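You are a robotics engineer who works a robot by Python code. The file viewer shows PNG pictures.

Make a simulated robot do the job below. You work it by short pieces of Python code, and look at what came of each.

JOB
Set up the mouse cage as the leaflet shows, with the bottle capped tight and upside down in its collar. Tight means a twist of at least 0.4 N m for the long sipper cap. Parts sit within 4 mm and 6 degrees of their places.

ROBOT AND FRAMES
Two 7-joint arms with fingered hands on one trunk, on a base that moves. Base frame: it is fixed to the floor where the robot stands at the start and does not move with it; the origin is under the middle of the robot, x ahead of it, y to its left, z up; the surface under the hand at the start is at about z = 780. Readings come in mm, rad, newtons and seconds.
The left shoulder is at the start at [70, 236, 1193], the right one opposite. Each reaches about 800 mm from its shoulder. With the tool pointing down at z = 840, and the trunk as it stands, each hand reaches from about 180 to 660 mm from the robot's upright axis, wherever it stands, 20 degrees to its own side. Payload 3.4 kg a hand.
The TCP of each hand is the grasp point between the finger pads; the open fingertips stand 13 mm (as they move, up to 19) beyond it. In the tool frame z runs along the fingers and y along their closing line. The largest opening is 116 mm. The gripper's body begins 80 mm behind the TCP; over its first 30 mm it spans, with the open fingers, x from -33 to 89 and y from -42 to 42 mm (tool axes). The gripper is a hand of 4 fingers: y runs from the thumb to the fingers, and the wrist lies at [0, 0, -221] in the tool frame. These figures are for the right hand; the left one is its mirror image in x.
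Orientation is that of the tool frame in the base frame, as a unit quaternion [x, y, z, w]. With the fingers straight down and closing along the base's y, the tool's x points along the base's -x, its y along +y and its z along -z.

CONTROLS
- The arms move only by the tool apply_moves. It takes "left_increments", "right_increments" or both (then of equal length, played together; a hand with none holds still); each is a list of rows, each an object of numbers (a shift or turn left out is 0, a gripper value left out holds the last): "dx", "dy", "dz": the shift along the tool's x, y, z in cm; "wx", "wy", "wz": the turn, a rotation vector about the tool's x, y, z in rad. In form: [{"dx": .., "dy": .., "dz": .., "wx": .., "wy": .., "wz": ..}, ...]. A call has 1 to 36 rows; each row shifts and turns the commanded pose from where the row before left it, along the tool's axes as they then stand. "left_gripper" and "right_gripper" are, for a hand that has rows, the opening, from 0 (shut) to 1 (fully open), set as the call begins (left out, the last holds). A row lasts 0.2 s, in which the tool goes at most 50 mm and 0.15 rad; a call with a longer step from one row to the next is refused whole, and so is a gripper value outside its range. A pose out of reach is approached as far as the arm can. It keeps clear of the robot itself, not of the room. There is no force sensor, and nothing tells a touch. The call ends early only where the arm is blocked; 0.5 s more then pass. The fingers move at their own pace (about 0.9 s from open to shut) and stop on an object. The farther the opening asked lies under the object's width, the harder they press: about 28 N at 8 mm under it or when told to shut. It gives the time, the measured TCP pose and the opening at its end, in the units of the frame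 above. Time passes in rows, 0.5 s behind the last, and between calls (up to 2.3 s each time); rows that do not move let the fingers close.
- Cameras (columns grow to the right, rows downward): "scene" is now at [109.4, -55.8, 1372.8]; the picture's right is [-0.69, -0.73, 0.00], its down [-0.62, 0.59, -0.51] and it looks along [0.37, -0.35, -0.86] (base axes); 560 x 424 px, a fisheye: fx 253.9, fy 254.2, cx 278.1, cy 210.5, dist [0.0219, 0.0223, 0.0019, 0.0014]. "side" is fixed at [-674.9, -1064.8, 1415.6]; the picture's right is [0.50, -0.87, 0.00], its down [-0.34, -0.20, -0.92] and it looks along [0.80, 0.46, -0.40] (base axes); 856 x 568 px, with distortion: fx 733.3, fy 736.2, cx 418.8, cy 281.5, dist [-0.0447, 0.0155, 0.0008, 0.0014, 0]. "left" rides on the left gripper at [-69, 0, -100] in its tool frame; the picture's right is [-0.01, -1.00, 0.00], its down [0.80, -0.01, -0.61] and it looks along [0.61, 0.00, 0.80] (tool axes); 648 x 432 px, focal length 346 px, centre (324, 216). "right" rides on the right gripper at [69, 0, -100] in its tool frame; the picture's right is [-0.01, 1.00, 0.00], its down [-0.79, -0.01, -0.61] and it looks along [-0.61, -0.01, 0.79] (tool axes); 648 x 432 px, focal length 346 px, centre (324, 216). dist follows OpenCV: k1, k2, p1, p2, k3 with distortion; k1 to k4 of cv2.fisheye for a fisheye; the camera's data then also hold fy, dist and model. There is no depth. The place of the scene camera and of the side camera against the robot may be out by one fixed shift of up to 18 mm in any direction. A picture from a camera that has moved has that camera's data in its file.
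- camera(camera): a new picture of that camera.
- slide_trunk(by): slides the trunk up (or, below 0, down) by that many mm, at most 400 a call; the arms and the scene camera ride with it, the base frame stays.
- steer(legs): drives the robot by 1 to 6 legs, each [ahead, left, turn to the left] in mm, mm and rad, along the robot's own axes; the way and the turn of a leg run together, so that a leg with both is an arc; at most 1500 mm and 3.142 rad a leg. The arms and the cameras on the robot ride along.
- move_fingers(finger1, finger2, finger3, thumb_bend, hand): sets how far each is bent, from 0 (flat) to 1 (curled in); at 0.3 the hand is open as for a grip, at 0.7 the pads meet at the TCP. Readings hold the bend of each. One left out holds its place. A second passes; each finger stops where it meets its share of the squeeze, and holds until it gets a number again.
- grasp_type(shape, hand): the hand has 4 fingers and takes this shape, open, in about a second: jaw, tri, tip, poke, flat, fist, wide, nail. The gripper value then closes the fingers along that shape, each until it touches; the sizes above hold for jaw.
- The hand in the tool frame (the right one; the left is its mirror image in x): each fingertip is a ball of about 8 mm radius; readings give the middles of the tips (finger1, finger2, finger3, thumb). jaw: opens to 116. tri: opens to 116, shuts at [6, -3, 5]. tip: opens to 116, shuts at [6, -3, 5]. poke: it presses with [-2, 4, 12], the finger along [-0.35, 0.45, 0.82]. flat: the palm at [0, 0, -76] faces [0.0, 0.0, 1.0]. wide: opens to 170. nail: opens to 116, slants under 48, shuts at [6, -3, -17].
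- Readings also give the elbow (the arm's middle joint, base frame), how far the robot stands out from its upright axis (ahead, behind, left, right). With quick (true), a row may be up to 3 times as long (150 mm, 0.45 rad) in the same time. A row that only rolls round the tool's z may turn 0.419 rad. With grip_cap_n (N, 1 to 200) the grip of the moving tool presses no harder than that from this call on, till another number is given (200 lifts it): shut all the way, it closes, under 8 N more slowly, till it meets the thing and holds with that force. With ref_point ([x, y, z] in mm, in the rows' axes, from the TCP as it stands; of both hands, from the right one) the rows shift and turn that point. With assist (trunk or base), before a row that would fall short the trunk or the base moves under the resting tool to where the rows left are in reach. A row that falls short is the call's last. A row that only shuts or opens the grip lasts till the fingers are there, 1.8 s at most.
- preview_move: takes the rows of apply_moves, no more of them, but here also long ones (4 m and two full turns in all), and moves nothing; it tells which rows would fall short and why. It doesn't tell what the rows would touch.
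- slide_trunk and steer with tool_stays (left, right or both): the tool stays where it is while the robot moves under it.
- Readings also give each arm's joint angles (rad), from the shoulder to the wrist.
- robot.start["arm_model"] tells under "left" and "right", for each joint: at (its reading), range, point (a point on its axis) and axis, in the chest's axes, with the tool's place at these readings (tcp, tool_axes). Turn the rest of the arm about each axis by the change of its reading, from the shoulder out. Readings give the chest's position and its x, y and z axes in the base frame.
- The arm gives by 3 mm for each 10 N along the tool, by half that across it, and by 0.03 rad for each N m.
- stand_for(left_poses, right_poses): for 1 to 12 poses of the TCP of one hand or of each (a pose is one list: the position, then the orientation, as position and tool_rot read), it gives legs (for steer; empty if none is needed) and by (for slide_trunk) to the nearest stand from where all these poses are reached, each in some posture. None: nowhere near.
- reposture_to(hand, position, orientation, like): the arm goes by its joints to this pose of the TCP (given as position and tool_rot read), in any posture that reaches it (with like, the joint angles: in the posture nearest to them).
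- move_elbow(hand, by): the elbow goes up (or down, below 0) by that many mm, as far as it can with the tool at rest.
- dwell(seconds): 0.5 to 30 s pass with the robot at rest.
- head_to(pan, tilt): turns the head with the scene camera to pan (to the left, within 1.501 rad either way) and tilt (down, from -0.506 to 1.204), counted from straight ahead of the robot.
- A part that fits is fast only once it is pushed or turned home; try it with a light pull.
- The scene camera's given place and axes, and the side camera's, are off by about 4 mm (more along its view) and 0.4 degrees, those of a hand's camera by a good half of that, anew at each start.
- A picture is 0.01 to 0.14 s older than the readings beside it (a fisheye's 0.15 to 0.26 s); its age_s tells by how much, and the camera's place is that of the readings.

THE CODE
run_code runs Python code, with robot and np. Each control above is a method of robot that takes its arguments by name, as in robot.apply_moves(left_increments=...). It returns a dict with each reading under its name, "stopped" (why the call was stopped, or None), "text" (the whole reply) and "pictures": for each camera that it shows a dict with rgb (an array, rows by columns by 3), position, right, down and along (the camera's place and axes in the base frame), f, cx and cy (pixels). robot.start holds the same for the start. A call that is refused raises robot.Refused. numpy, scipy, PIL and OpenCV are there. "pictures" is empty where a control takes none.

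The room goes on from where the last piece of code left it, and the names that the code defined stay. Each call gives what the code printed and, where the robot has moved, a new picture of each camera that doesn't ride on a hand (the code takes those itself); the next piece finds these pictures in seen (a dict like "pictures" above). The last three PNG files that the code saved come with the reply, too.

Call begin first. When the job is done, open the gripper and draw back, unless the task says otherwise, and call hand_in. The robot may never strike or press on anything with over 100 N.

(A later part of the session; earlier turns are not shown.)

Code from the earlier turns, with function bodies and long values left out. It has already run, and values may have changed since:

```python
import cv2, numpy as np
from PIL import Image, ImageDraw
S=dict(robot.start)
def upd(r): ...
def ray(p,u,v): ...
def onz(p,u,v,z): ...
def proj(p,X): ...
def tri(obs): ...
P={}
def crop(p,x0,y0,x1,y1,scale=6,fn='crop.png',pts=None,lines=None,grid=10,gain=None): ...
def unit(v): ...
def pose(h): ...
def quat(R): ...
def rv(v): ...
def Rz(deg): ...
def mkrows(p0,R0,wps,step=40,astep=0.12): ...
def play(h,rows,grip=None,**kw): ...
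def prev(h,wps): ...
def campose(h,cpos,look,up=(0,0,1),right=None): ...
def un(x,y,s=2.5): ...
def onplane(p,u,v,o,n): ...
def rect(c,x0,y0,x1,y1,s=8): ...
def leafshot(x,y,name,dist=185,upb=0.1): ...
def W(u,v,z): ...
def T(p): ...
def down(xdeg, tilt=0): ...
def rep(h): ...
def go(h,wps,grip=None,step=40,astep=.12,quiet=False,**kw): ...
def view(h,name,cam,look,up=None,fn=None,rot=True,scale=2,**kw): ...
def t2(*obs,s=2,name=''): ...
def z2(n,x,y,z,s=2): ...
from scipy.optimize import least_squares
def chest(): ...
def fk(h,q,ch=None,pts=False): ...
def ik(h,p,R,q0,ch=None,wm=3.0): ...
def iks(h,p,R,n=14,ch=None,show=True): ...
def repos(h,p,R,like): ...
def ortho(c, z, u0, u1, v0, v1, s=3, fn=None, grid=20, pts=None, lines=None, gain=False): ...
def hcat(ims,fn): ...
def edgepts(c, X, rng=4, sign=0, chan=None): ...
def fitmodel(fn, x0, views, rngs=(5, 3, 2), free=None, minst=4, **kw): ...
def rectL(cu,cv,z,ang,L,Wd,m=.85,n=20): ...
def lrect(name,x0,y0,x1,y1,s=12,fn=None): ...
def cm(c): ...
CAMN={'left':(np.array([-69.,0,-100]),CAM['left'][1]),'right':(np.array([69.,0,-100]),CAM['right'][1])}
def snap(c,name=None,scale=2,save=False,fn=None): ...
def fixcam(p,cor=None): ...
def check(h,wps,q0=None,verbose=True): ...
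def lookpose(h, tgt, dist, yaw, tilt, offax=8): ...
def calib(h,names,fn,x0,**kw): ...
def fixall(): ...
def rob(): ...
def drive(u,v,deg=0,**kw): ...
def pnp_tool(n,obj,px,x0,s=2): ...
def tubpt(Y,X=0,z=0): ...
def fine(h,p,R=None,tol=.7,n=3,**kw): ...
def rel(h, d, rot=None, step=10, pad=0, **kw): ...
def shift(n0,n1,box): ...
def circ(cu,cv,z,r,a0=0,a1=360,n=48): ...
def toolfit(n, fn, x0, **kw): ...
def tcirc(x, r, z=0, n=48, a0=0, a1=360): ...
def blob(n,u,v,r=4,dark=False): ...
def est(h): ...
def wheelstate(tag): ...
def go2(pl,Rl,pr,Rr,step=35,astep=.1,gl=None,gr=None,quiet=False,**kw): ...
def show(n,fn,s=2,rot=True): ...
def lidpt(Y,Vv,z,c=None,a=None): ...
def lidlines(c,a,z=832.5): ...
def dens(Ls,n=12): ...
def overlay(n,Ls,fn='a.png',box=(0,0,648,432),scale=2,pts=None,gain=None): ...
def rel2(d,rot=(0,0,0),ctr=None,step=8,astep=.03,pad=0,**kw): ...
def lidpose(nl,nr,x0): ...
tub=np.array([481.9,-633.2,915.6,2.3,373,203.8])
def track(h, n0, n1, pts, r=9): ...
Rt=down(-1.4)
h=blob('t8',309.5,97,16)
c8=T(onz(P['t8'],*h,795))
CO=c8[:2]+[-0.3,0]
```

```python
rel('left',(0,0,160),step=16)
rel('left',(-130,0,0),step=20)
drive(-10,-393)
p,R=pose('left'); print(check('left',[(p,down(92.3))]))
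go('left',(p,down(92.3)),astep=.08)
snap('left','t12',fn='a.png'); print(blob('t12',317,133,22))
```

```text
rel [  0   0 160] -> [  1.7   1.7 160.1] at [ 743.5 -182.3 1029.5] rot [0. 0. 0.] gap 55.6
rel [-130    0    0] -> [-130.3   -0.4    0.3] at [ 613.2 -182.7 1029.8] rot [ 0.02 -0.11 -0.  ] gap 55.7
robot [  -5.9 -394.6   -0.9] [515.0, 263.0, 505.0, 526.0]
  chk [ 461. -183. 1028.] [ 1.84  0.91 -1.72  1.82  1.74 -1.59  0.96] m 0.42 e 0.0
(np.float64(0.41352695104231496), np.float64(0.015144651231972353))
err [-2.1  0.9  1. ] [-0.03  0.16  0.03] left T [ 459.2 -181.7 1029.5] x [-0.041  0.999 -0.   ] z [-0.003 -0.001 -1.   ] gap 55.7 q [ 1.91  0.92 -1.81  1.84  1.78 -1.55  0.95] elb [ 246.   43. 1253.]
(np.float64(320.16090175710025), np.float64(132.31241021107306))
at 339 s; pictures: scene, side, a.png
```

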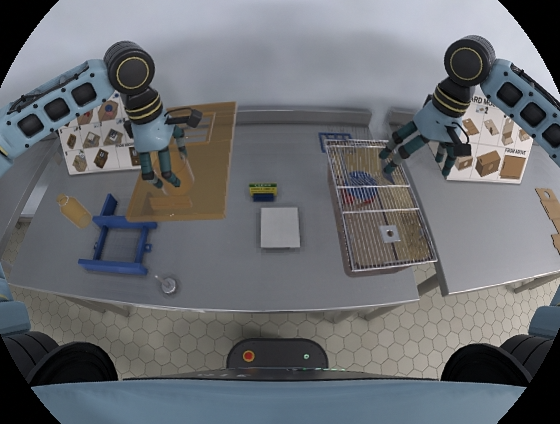

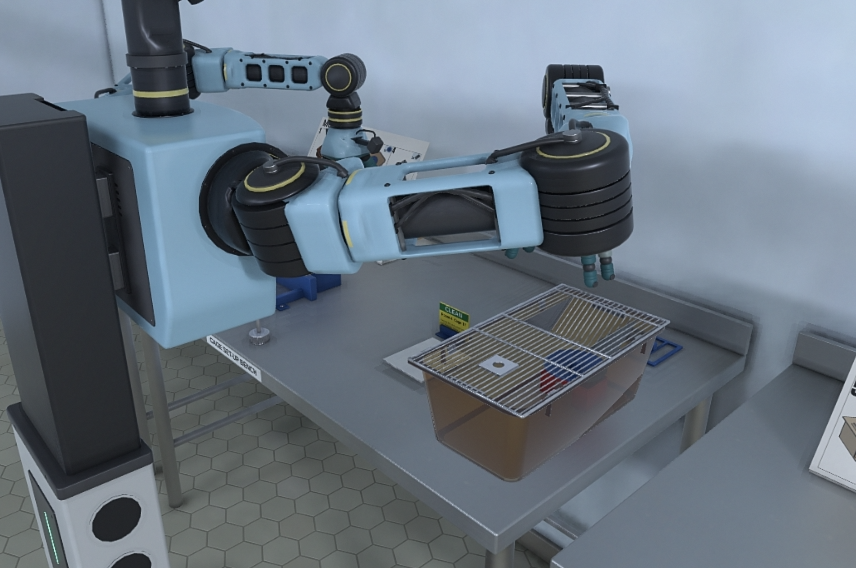

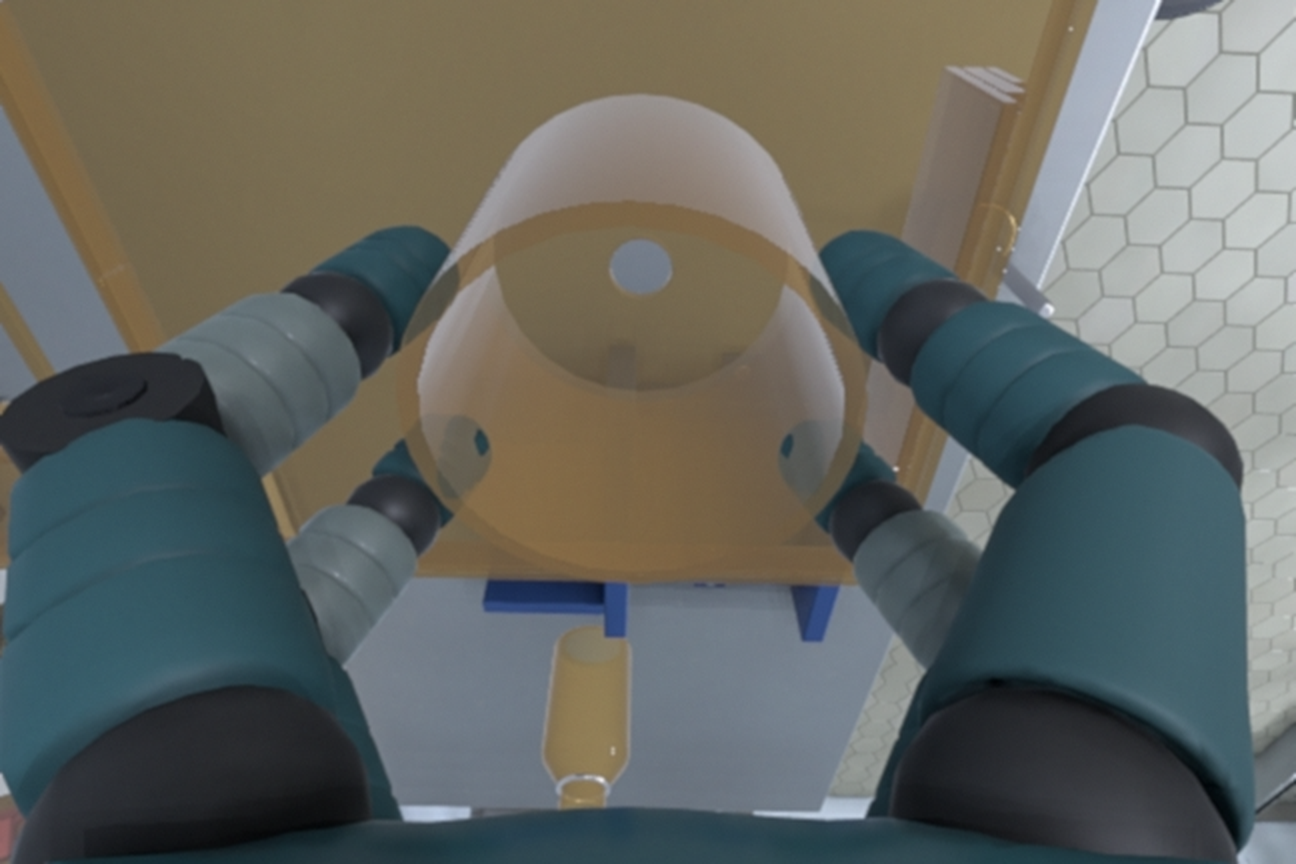

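```python
drive(-10,-620)
c=tubpt(-110); print(c)
go('left',(W(c[0],c[1],1030),down(92.3)),step=25)
go('left',(W(c[0],c[1],1010),down(92.3)),step=10)
upd(robot.grasp_type(shape='wide',hand='right'))
wA=lookpose('right',(560,-660,930),290,55,50,5); wB=lookpose('right',(480,-730,925),290,92,80,3)
for w in(wA,wB): print(T(w[0]).round(),T(w[0]+w[1]@CAMN['right'][0]).round())
print(check('right',[wA,wB]))
go('right',wA); snap('right','u1'); snap('left','u0'); snap('scene','s5')
show('u1','a.png'); show('u0','b.png',rot=False)
```

```text
robot [ -13.4 -614.6    0.2] [532.0, 263.0, 506.0, 526.0]
[ 371.989 -637.614    0.   ]
err [ 0.3 -1.3 -0.7] [ 0.07  0.09 -0.07] left T [ 372.3 -638.9 1029.3] x [-0.039  0.999  0.001] z [-0.002  0.001 -1.   ] gap 55.2 q [ 1.88  0.25 -1.69  1.78  1.86 -1.47  1.53] elb [ 316. -336. 1277.]
err [-0.9  1.   0.5] [ 0.03 -0.16 -0.23] left T [ 371.1 -636.6 1010.5] x [-0.036  0.999  0.   ] z [ 0.003  0.001 -1.   ] gap 55.3 q [ 1.86  0.26 -1.73  1.81  1.82 -1.43  1.55] elb [ 324. -337. 1267.]
[ 488. -764. 1042.] [ 434. -843. 1117.]
[ 487. -896.  955.] [  491. -1016.   976.]
  chk [ 488. -764. 1042.] [ 1.64  0.91 -1.48  1.86  1.66 -1.39 -1.58] m 0.62 e 0.0
  chk [ 487. -896.  955.] [ 0.69  0.97 -0.54  1.38  1.87 -1.59 -2.99] m 0.02 e 0.1
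(np.float64(0.015105716932607649), np.float64(0.055929017141543386))
err [-0.5  0.1 -0.6] [ 0.03 -0.04  0.21] right T [ 487.7 -763.8 1041.8] x [-0.537 -0.787 -0.304] z [ 0.173  0.249 -0.953] gap 169.9 q [ 1.77  0.91 -1.62  1.87  1.71 -1.33 -1.58] elb [  249. -1051.  1226.]
at 350 s; pictures: scene, side, a.png, b.png
```

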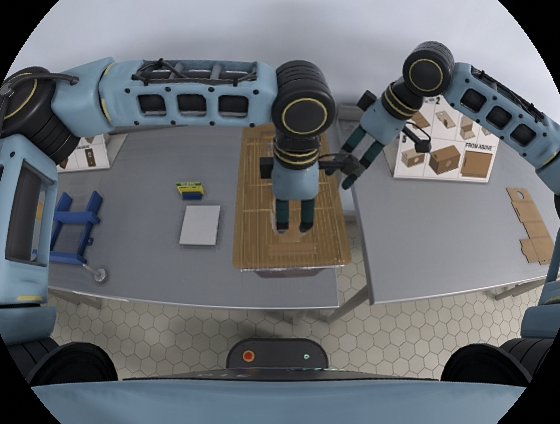

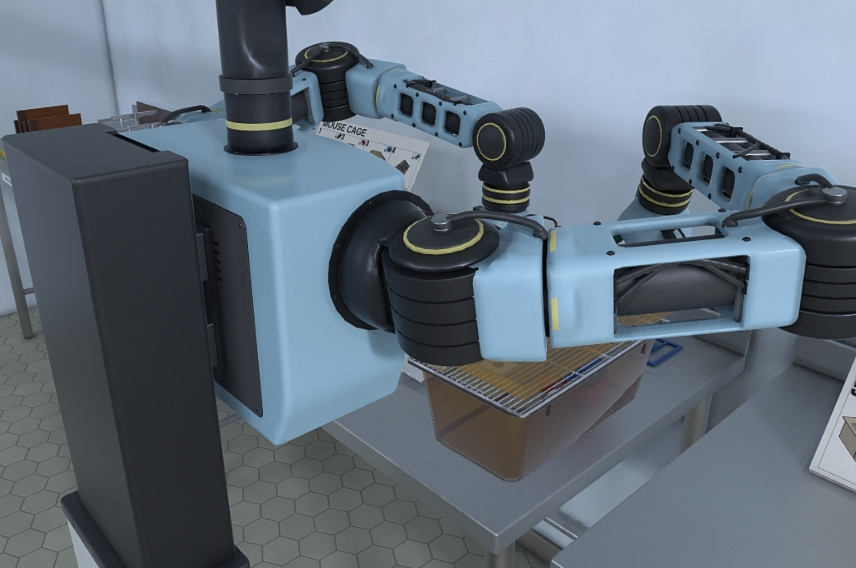

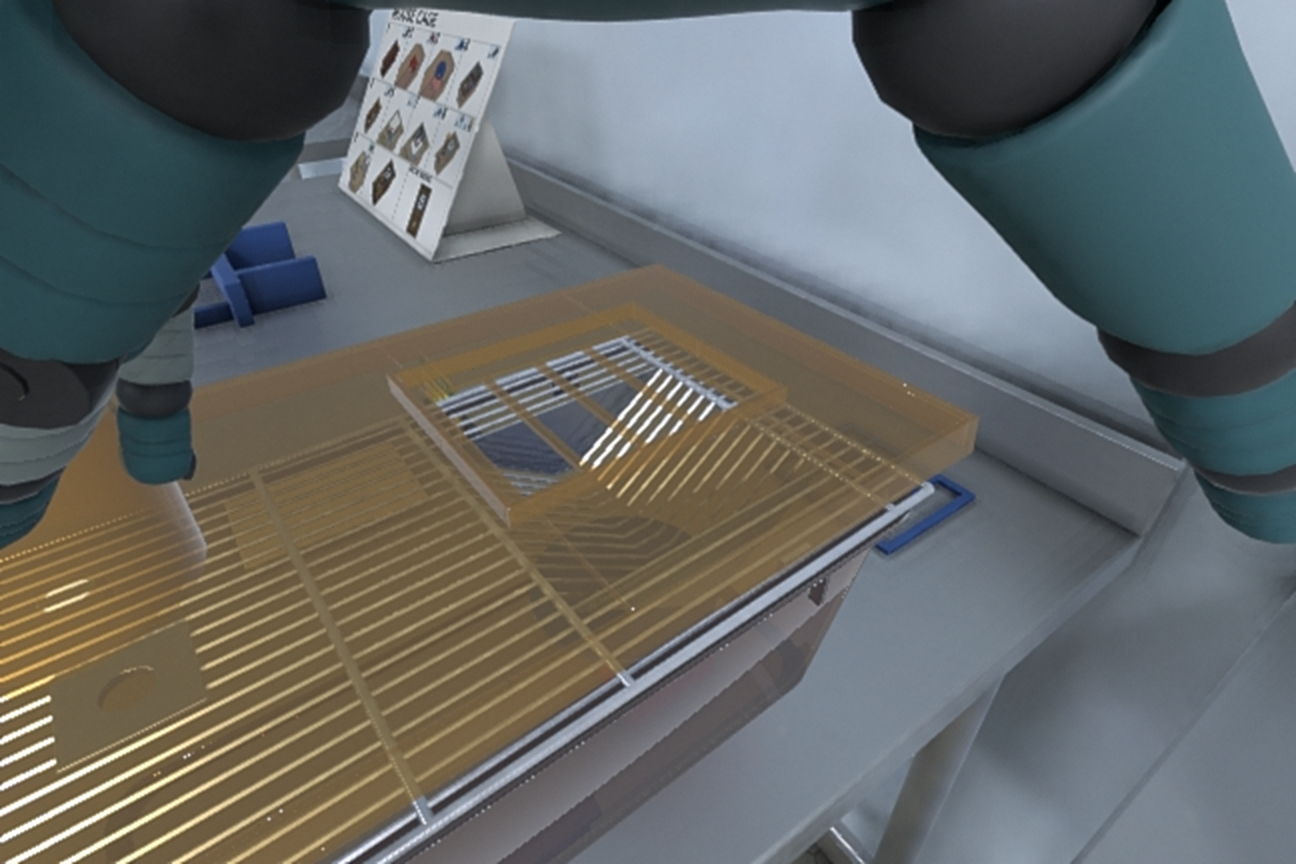

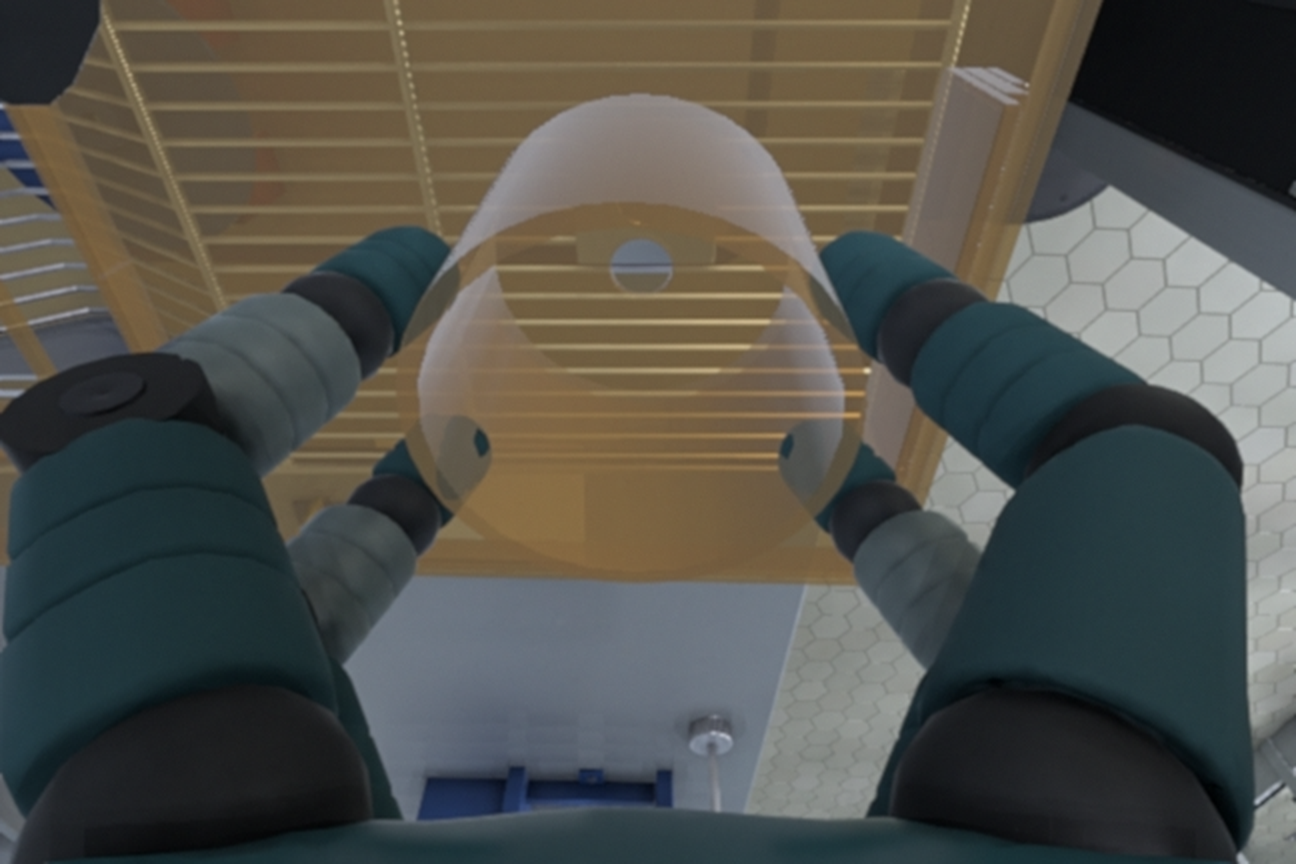

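```python
wB=lookpose('right',(485,-735,930),290,88,82,2)
wC=lookpose('right',(600,-640,935),260,70,22,8)
print(T(wC[0]).round(),T(wC[0]+wC[1]@CAMN['right'][0]).round())
print(check('right',[(W(510,-830,1050),None),wB]))
go('right',[(W(510,-830,1050),None),wB]); snap('right','u2'); show('u2','a.png')
print(check('right',[(W(560,-830,1060),None),wC]))
```

```text
[ 586. -679. 1068.] [ 568. -732. 1177.]
  chk [ 510. -830. 1050.] [ 1.64  1.01 -1.45  1.74  1.7  -1.43 -1.8 ] m 0.57 e 0.0
  chk [ 480. -902.  952.] [ 0.57  0.99 -0.42  1.44  1.86 -1.56 -2.94] m 0.06 e 0.1
(np.float64(0.06105668200290193), np.float64(0.05114303984737357))
err [-0.9 -0.9  1.2] [-0.24  0.08 -0.1 ] right T [ 479.1 -903.3  953.4] x [-0.019 -0.689 -0.724] z [ 0.026  0.724 -0.69 ] gap 169.9 q [ 0.86  1.18 -0.91  1.46  2.12 -1.37 -3.01] elb [  166. -1095.  1127.]
  chk [ 560. -830. 1060.] [ 1.19  0.79 -0.84  1.17  1.91 -1.6  -2.76] m 0.25 e 0.0
  chk [ 586. -679. 1068.] [ 1.75 -0.15 -1.58  0.37  1.59 -1.82 -2.28] m 0.19 e 0.5
(np.float64(0.17928082809769696), np.float64(0.485751402510566))
at 353 s; pictures: scene, side, a.png
```

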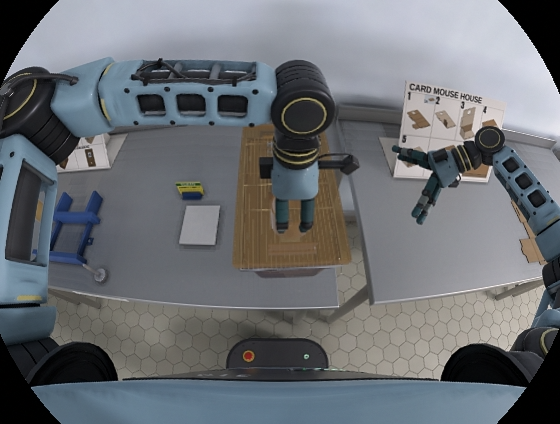

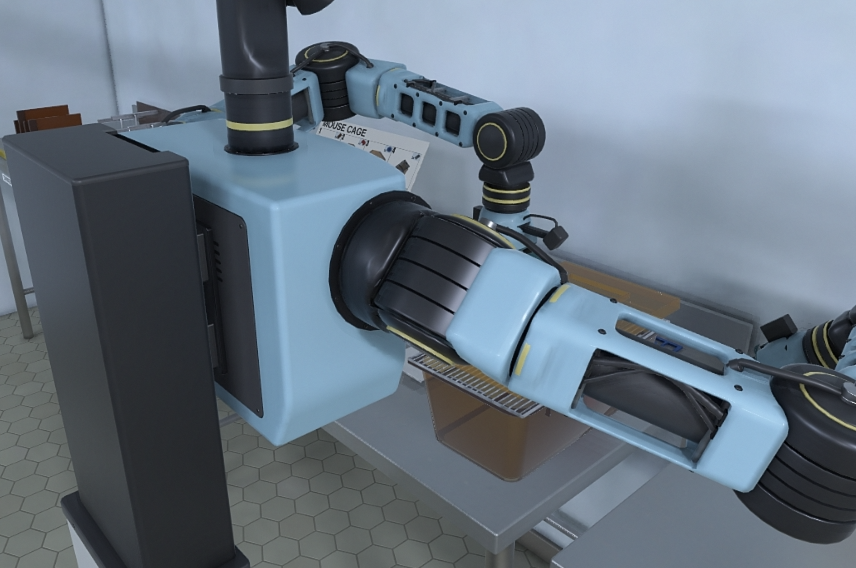

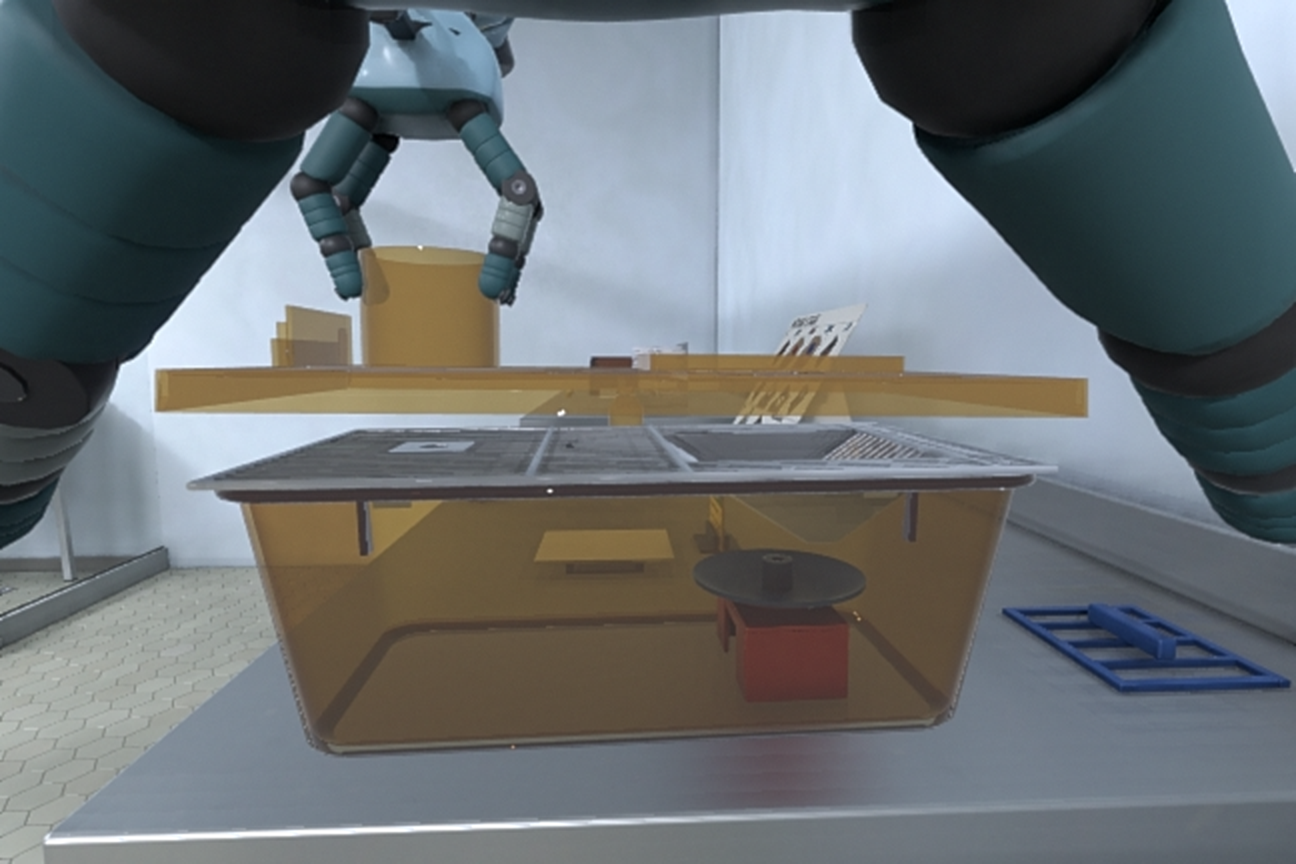

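```python
def rp(x,y,s=2): return (647-((x+.5)/s-.5),431-((y+.5)/s-.5))
def npx(x,y,s=2): return ((x+.5)/s-.5,(y+.5)/s-.5)
def pnp(obs,x0,free=None,name=''):
    x0=np.array(x0,float); free=list(range(6)) if free is None else free
    def f(y):
        x=x0.copy(); x[free]=y; R=Rz(x[5])@rv(np.radians([x[3],x[4],0])); return np.concatenate([proj(P[n],W(*(R@np.array(X,float)+x[:3])))-px for n,X,px in obs])
    s=least_squares(f,x0[free]); x=x0.copy(); x[free]=s.x; print(name,x.round(2),'res',s.fun.round(1)); return x
Lh,Wh=191.5,106.2
obs=[('u2',(-Lh,-Wh,0),rp(155,369)),('u2',(-Lh,-Wh,-16.5),rp(155,412)),('u2',(Lh,-Wh,0),rp(1088,379)),('u2',(Lh,-Wh,-16.5),rp(1088,417)),
     ('u1',(Lh,-Wh,0),rp(978,416)),('u1',(Lh,-Wh,-16.5),rp(973,453)),('u1',(Lh,Wh,0),rp(657,263)),('u0',(-110,0,-1),npx(641,266))]
tp=pnp(obs,[482,-633,960,0,0,2.3],name='top')
lo=[('u2',(-186,-101.5,0),rp(188,487)),('u2',(186,-101.5,0),rp(1058,469)),('u1',(186,-101.5,0),rp(934,487)),('u1',(19.5,-100,0),rp(630,685)),('u1',(-51,-100,0),rp(428,825))]
ld=pnp(lo,[482,-633,918,0,0,2.3],free=[0,1,2,5],name='lid')
def boxlines(x,L,Wd,zs=(0,)):
    R=Rz(x[5])@rv(np.radians([x[3],x[4],0])); return dens([np.array([[L,Wd,z],[-L,Wd,z],[-L,-Wd,z],[L,-Wd,z],[L,Wd,z]])@R.T+x[:3] for z in zs],30)
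overlay('u0',boxlines(tp,Lh,Wh)+boxlines([*tub[:2],918,0,0,tub[3]],184.5,100),'a.png')
```

```text
top [ 482.07 -633.85  960.95    0.19    1.1     2.39] res [-0.7  0.3 -2.1  0.7  0.3 -0.1  1.9 -0.2 -1.8 -0.8  1.3  1.3 -1.9  0.2  1.4 -1.3]
lid [ 481.31 -632.19  916.61    0.      0.      3.14] res [-0.1  0.3  0.2  0.3  0.6 -0.4 -0.9 -0.7  0.3  0.5]
at 353 s; pictures: a.png
```

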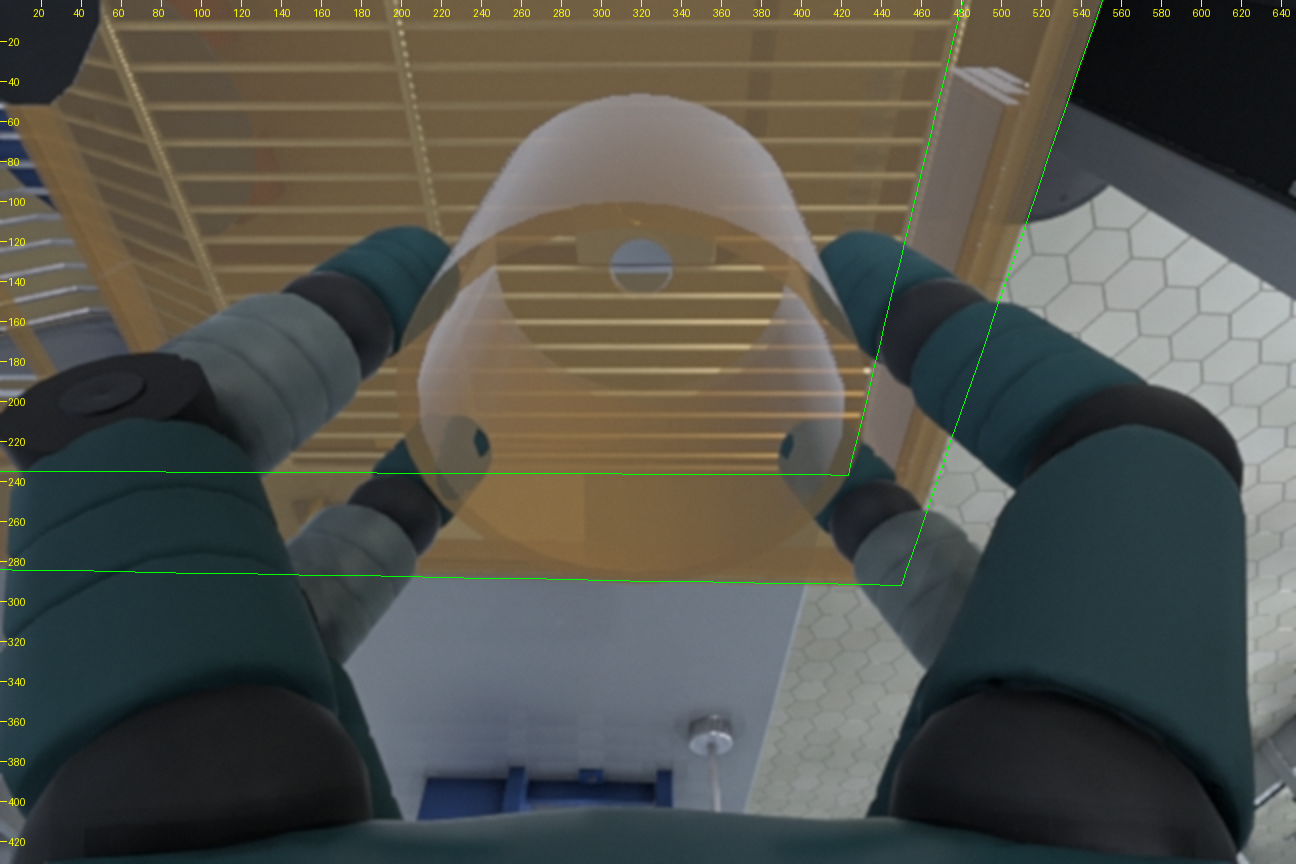

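```python
def relc(h,d,rot,ctr,step=6,pad=1,**kw):
    p0,R0=pose(h); Q=rv(W(*np.radians(rot))); c=W(*ctr); p1=c+Q@(p0-c)+W(*d)
    return rel(h,T(p1-p0),rot,step=step,pad=pad,**kw)
relc('left',(-0.2,0.6,-20),(-0.1,-1.1,0),tp[:3])
snap('right','u3'); show('u3','a.png')
go('right',[(W(560,-830,1060),None),wC]); snap('right','u4'); show('u4','b.png')
```

```text
rel [ -1.1   0.7 -22.1] -> [ -0.    1.  -22.4] at [ 371.2 -635.9  988.1] rot [-0.02 -1.24  0.16] gap 55.3
err [0.8 1.4 0.4] [-0.12 -0.12 -0.29] right T [ 587.2 -678.1 1068.9] x [-0.337 -0.933  0.129] z [-0.043 -0.122 -0.992] gap 169.9 q [ 1.72 -0.12 -1.44  0.44  1.44 -1.85 -2.24] elb [ 324. -790. 1239.]
at 359 s; pictures: scene, side, a.png, b.png
```

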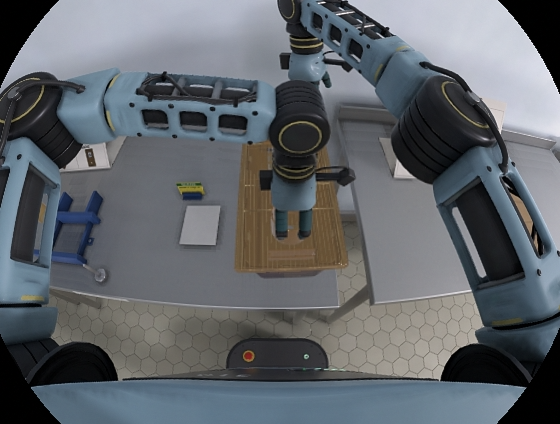

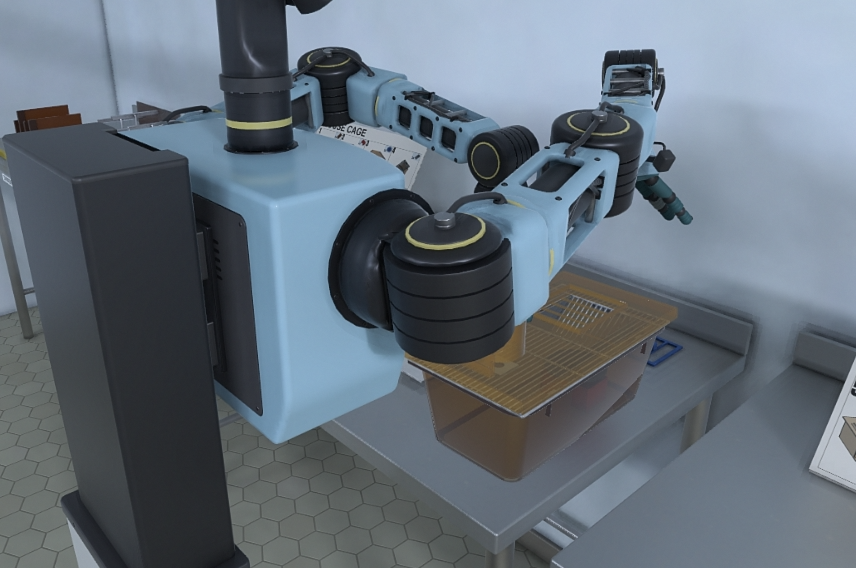

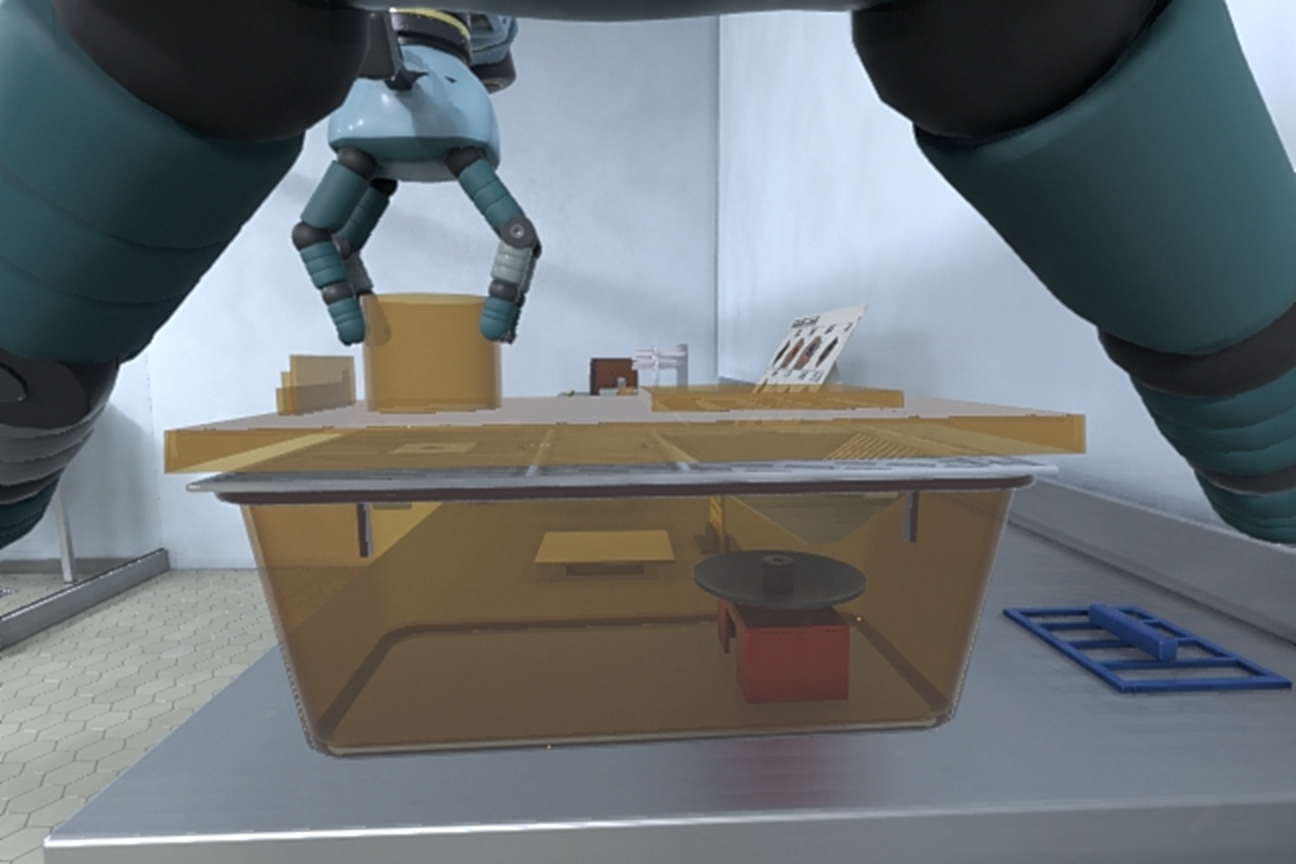

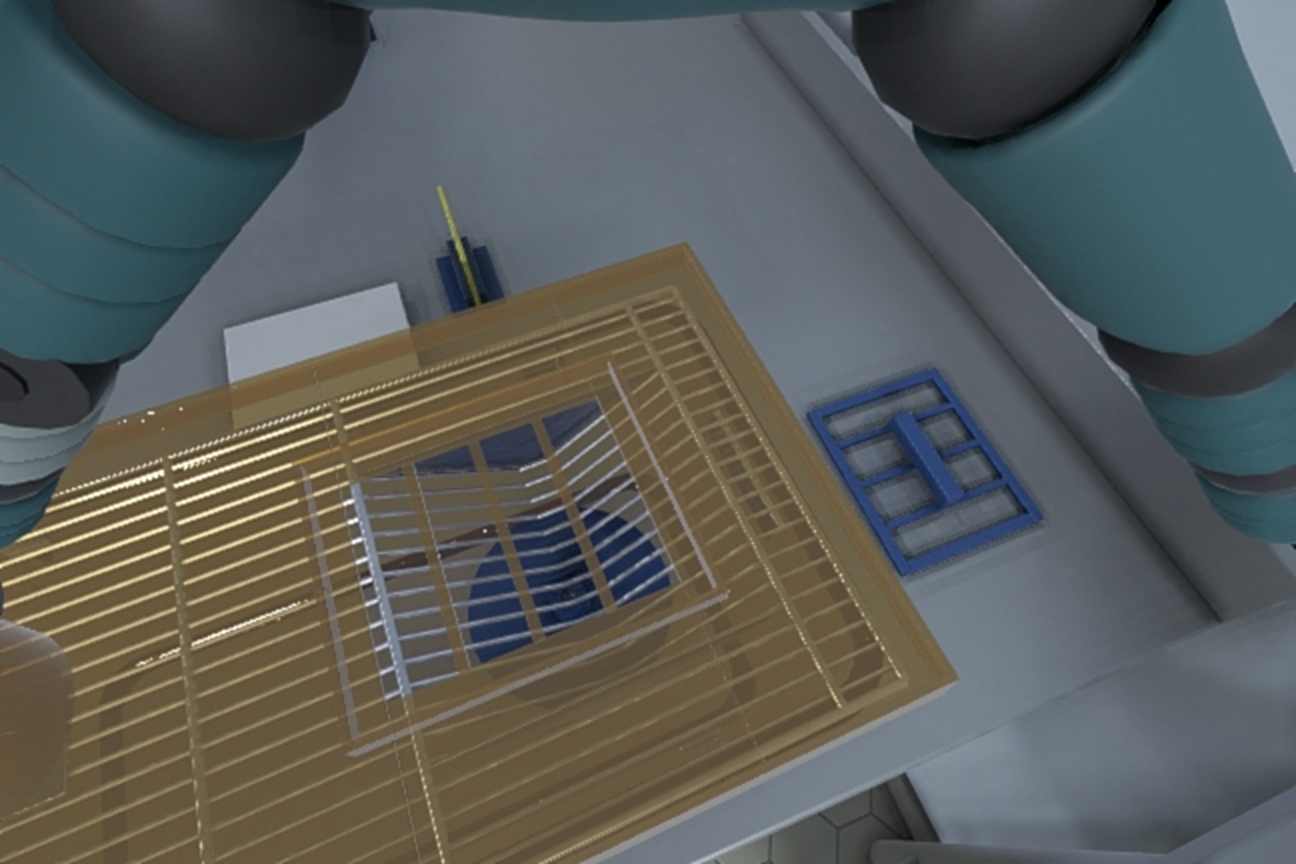

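```python
snap('left','u5')
obs=[('u3',(-Lh,-Wh,0),rp(164,431)),('u3',(-Lh,-Wh,-16.5),rp(165,473)),('u3',(Lh,-Wh,0),rp(1086,415)),('u3',(Lh,-Wh,-16.5),rp(1086,453)),
     ('u4',(Lh,-Wh,0),rp(958,679)),('u4',(Lh,Wh,0),rp(687,242)),('u5',(-110,0,-1),npx(641,266))]
tp=pnp(obs,tp,name='top')
lo=[('u3',(-186,-101.5,0),rp(188,487)),('u3',(186,-101.5,0),rp(1058,469)),('u4',(184.5,100,0),rp(676,287)),('u4',(184.5,-100,0),rp(903,684)),('u4',(19.5,100,0),rp(333,401)),('u4',(-51,100,0),rp(165,458))]
ld=pnp(lo,[482,-633,918,0,0,2.3],free=[0,1,2,5],name='lid')
a=ortho('u4',tp[2],560,700,-770,-500,5,grid=10,gain=True); b=ortho('u4',ld[2],560,700,-770,-500,5,grid=10,gain=True,lines=boxlines(tp,Lh,Wh)+boxlines(tp,Lh-3,Wh-3))
o=Image.new('RGB',(a.width,a.height*2)); o.paste(a,(0,0)); o.paste(b,(0,a.height)); o.save('a.png')
```

```text
top [ 482.28 -632.73  940.71   -0.29   -0.14    2.5 ] res [-1.4  0.3 -2.5  0.7 -0.2 -0.5  0.8 -0.3 -1.4 -0.2 -0.4  0.4  3.1 -1. ]
lid [ 480.35 -632.82  917.63    0.      0.      2.67] res [ 0.2  0.5 -0.9  0.   1.4 -1.   0.1  0.1 -0.2 -0.1 -0.4  0.8]
at 359 s; pictures: a.png
```

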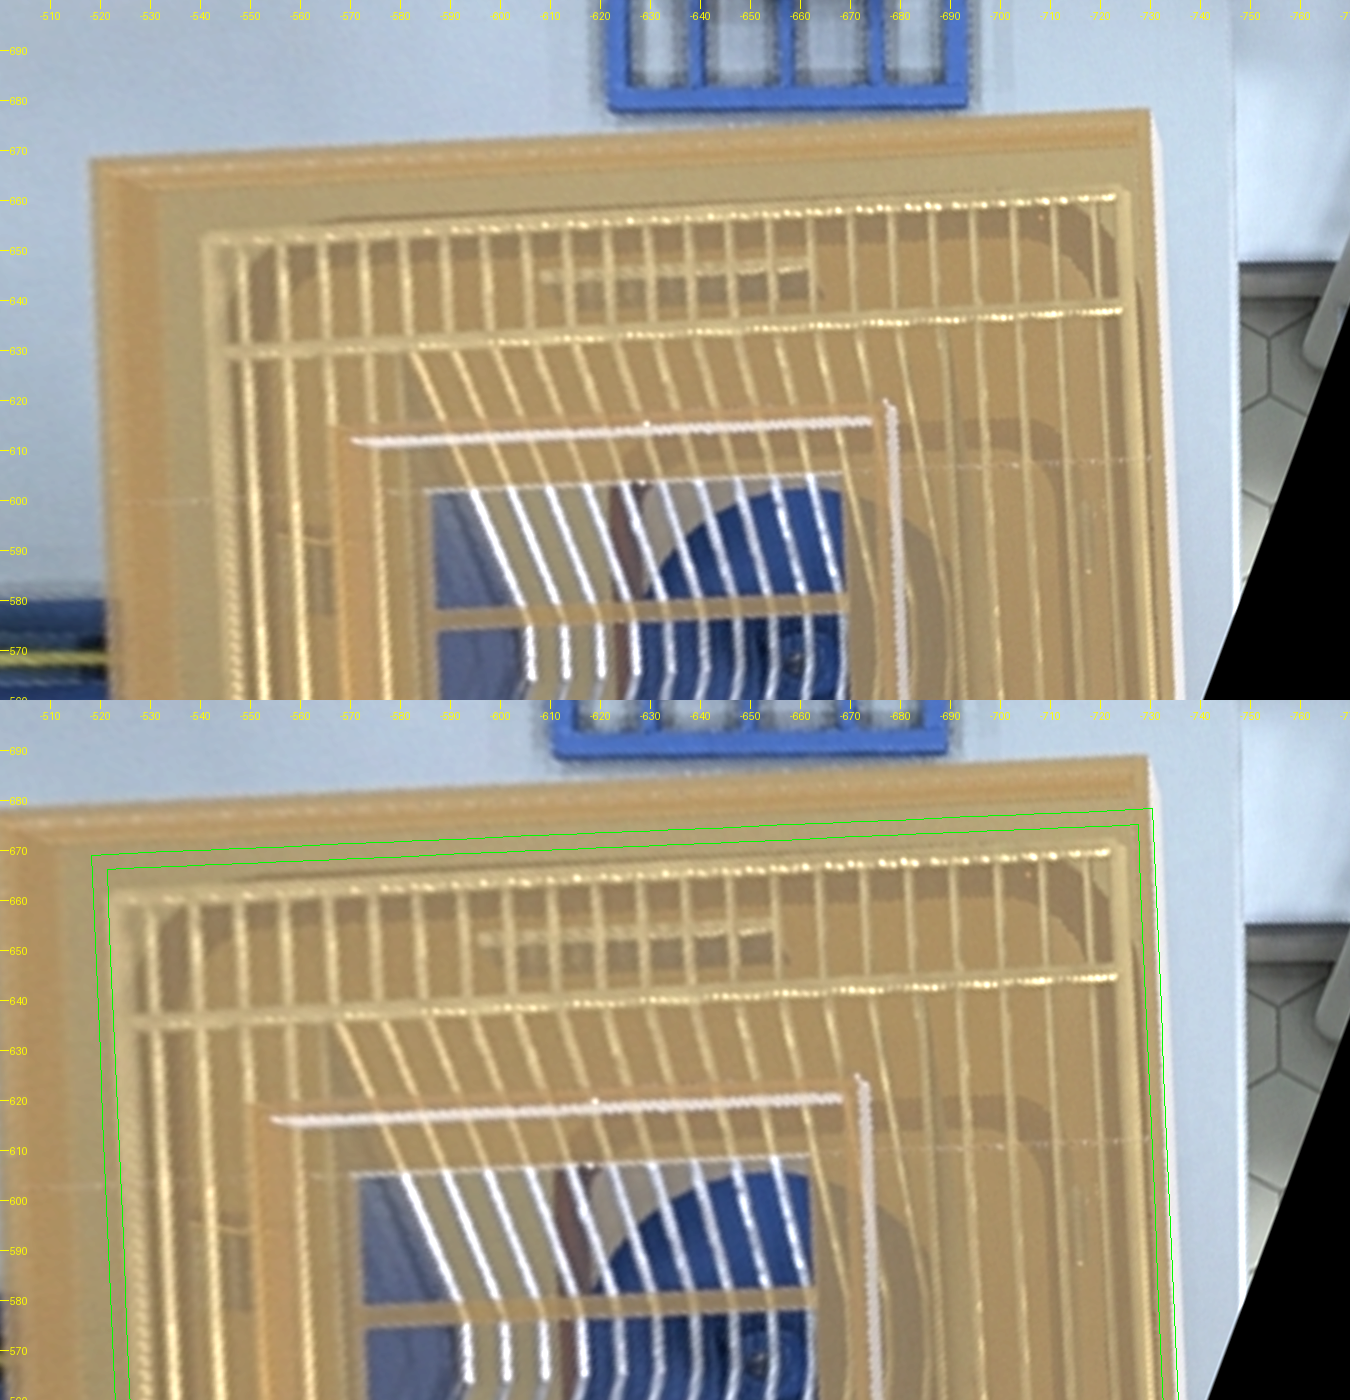

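```python
go('right',[(W(560,-830,1060),None),wB],quiet=True)
rel('left',(-1,0,-3),pad=1)
for i in range(3):
    rel('left',(0,0,-3.5),pad=1); snap('left','u6'); print(blob('u6',320,132,20))
snap('right','u7'); show('u7','a.png')
```

```text
rel [-1  0 -3] -> [-0.5  0.2 -3.5] at [ 370.7 -636.1  984.1] rot [0. 0. 0.] gap 55.3
rel [ 0.   0.  -3.5] -> [ 0.4 -0.1 -2.2] at [ 371.2 -636.1  981.9] rot [0. 0. 0.] gap 55.3
(np.float64(316.95411089866155), np.float64(131.79063097514342))
rel [ 0.   0.  -3.5] -> [-0.8  0.1 -2.3] at [ 370.4 -636.1  979.6] rot [0. 0. 0.] gap 55.3
(np.float64(312.84444444444443), np.float64(133.42867383512544))
rel [ 0.   0.  -3.5] -> [ 0.9  0.3 -5.6] at [ 371.3 -635.8  974. ] rot [0. 0. 0.] gap 55.3
(np.float64(313.6190476190476), np.float64(134.56746031746033))
at 367 s; pictures: scene, side, a.png
```

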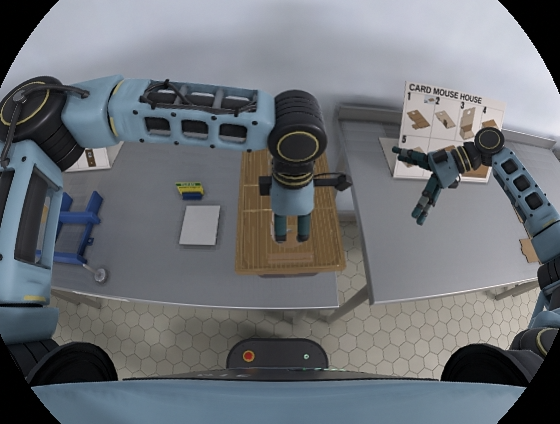

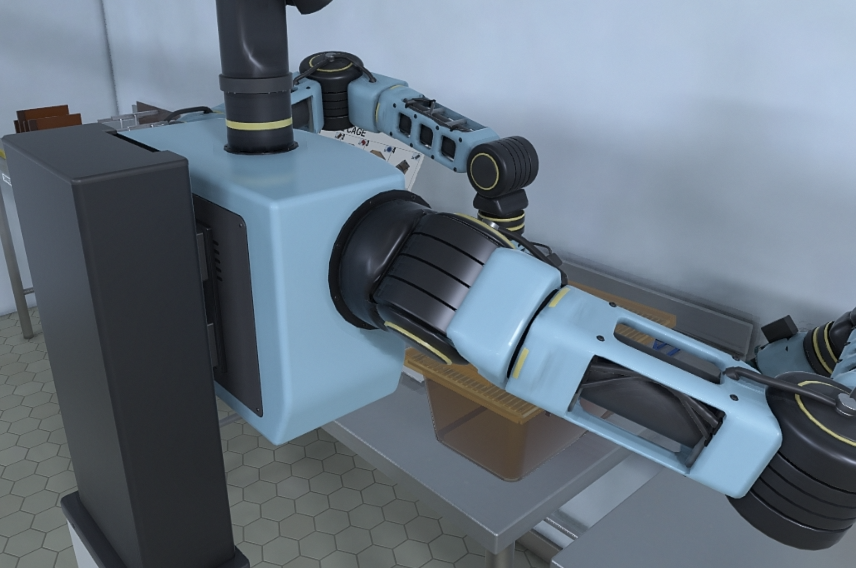

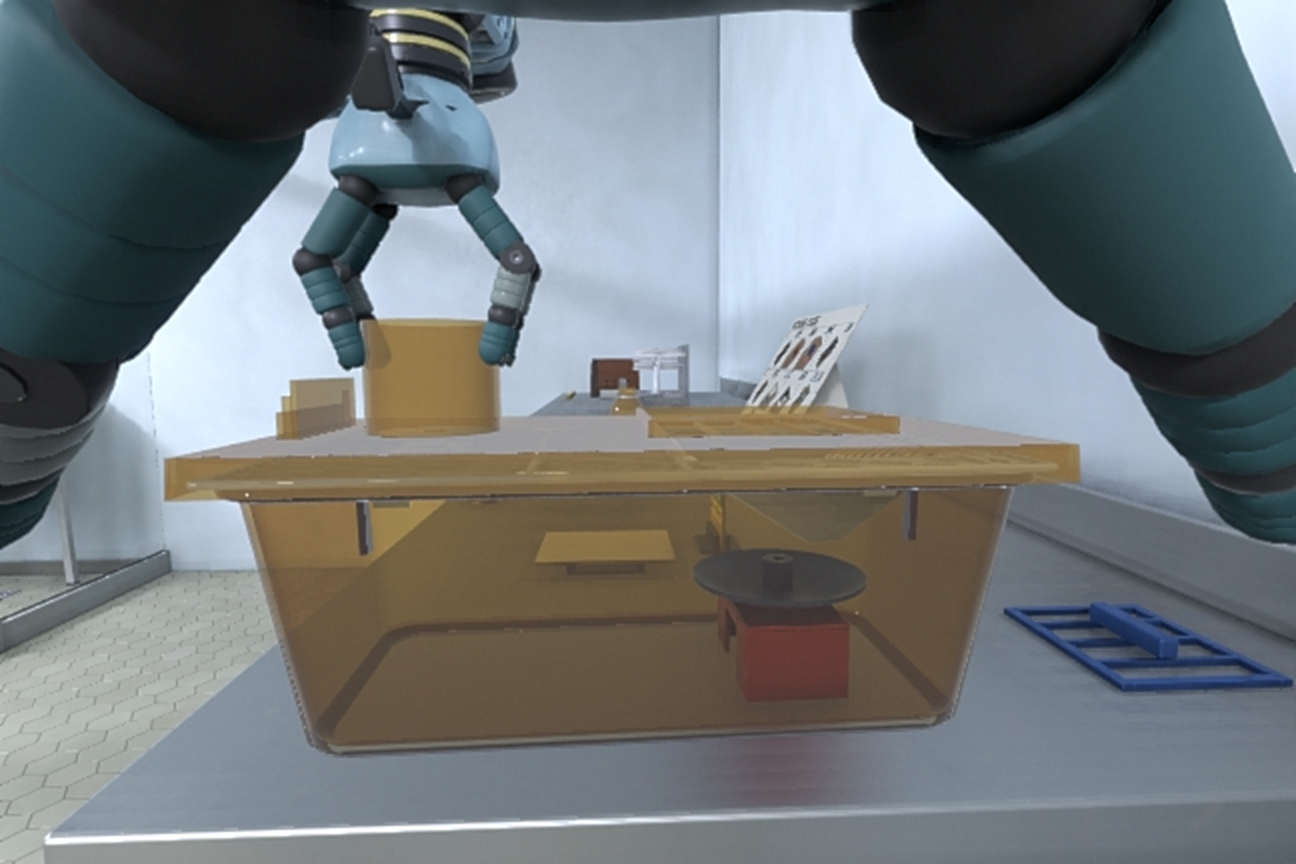

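```python
for i in range(4):
    rel('left',(0,0,-2),pad=1); snap('right','u8'); print(shift('u7','u8',(90,180,130,225)),shift('u7','u8',(535,175,575,215)))
show('u8','a.png')
```

```text
rel [ 0  0 -2] -> [-1.8  0.4 -1.6] at [ 369.5 -635.3  972.4] rot [0. 0. 0.] gap 55.3
[ 0.52 -2.25] [ 0.1  -2.72]
rel [ 0  0 -2] -> [ 0.9 -0.7 -1.3] at [ 370.4 -636.   971.1] rot [ 0.   -0.   -0.09] gap 55.3
[ 0.1  -4.57] [-0.48 -5.11]
rel [ 0  0 -2] -> [-1.   1.4  0.3] at [ 369.4 -634.6  971.4] rot [ 0.09 -0.07  0.16] gap 55.3
[-0.14 -6.43] [-0.99 -7.16]
rel [ 0  0 -2] -> [-0.1 -0.1 -0.2] at [ 369.3 -634.7  971.2] rot [0. 0. 0.] gap 55.2
[-1.02 -6.73] [-1.39 -7.43]
at 371 s; pictures: scene, side, a.png
```

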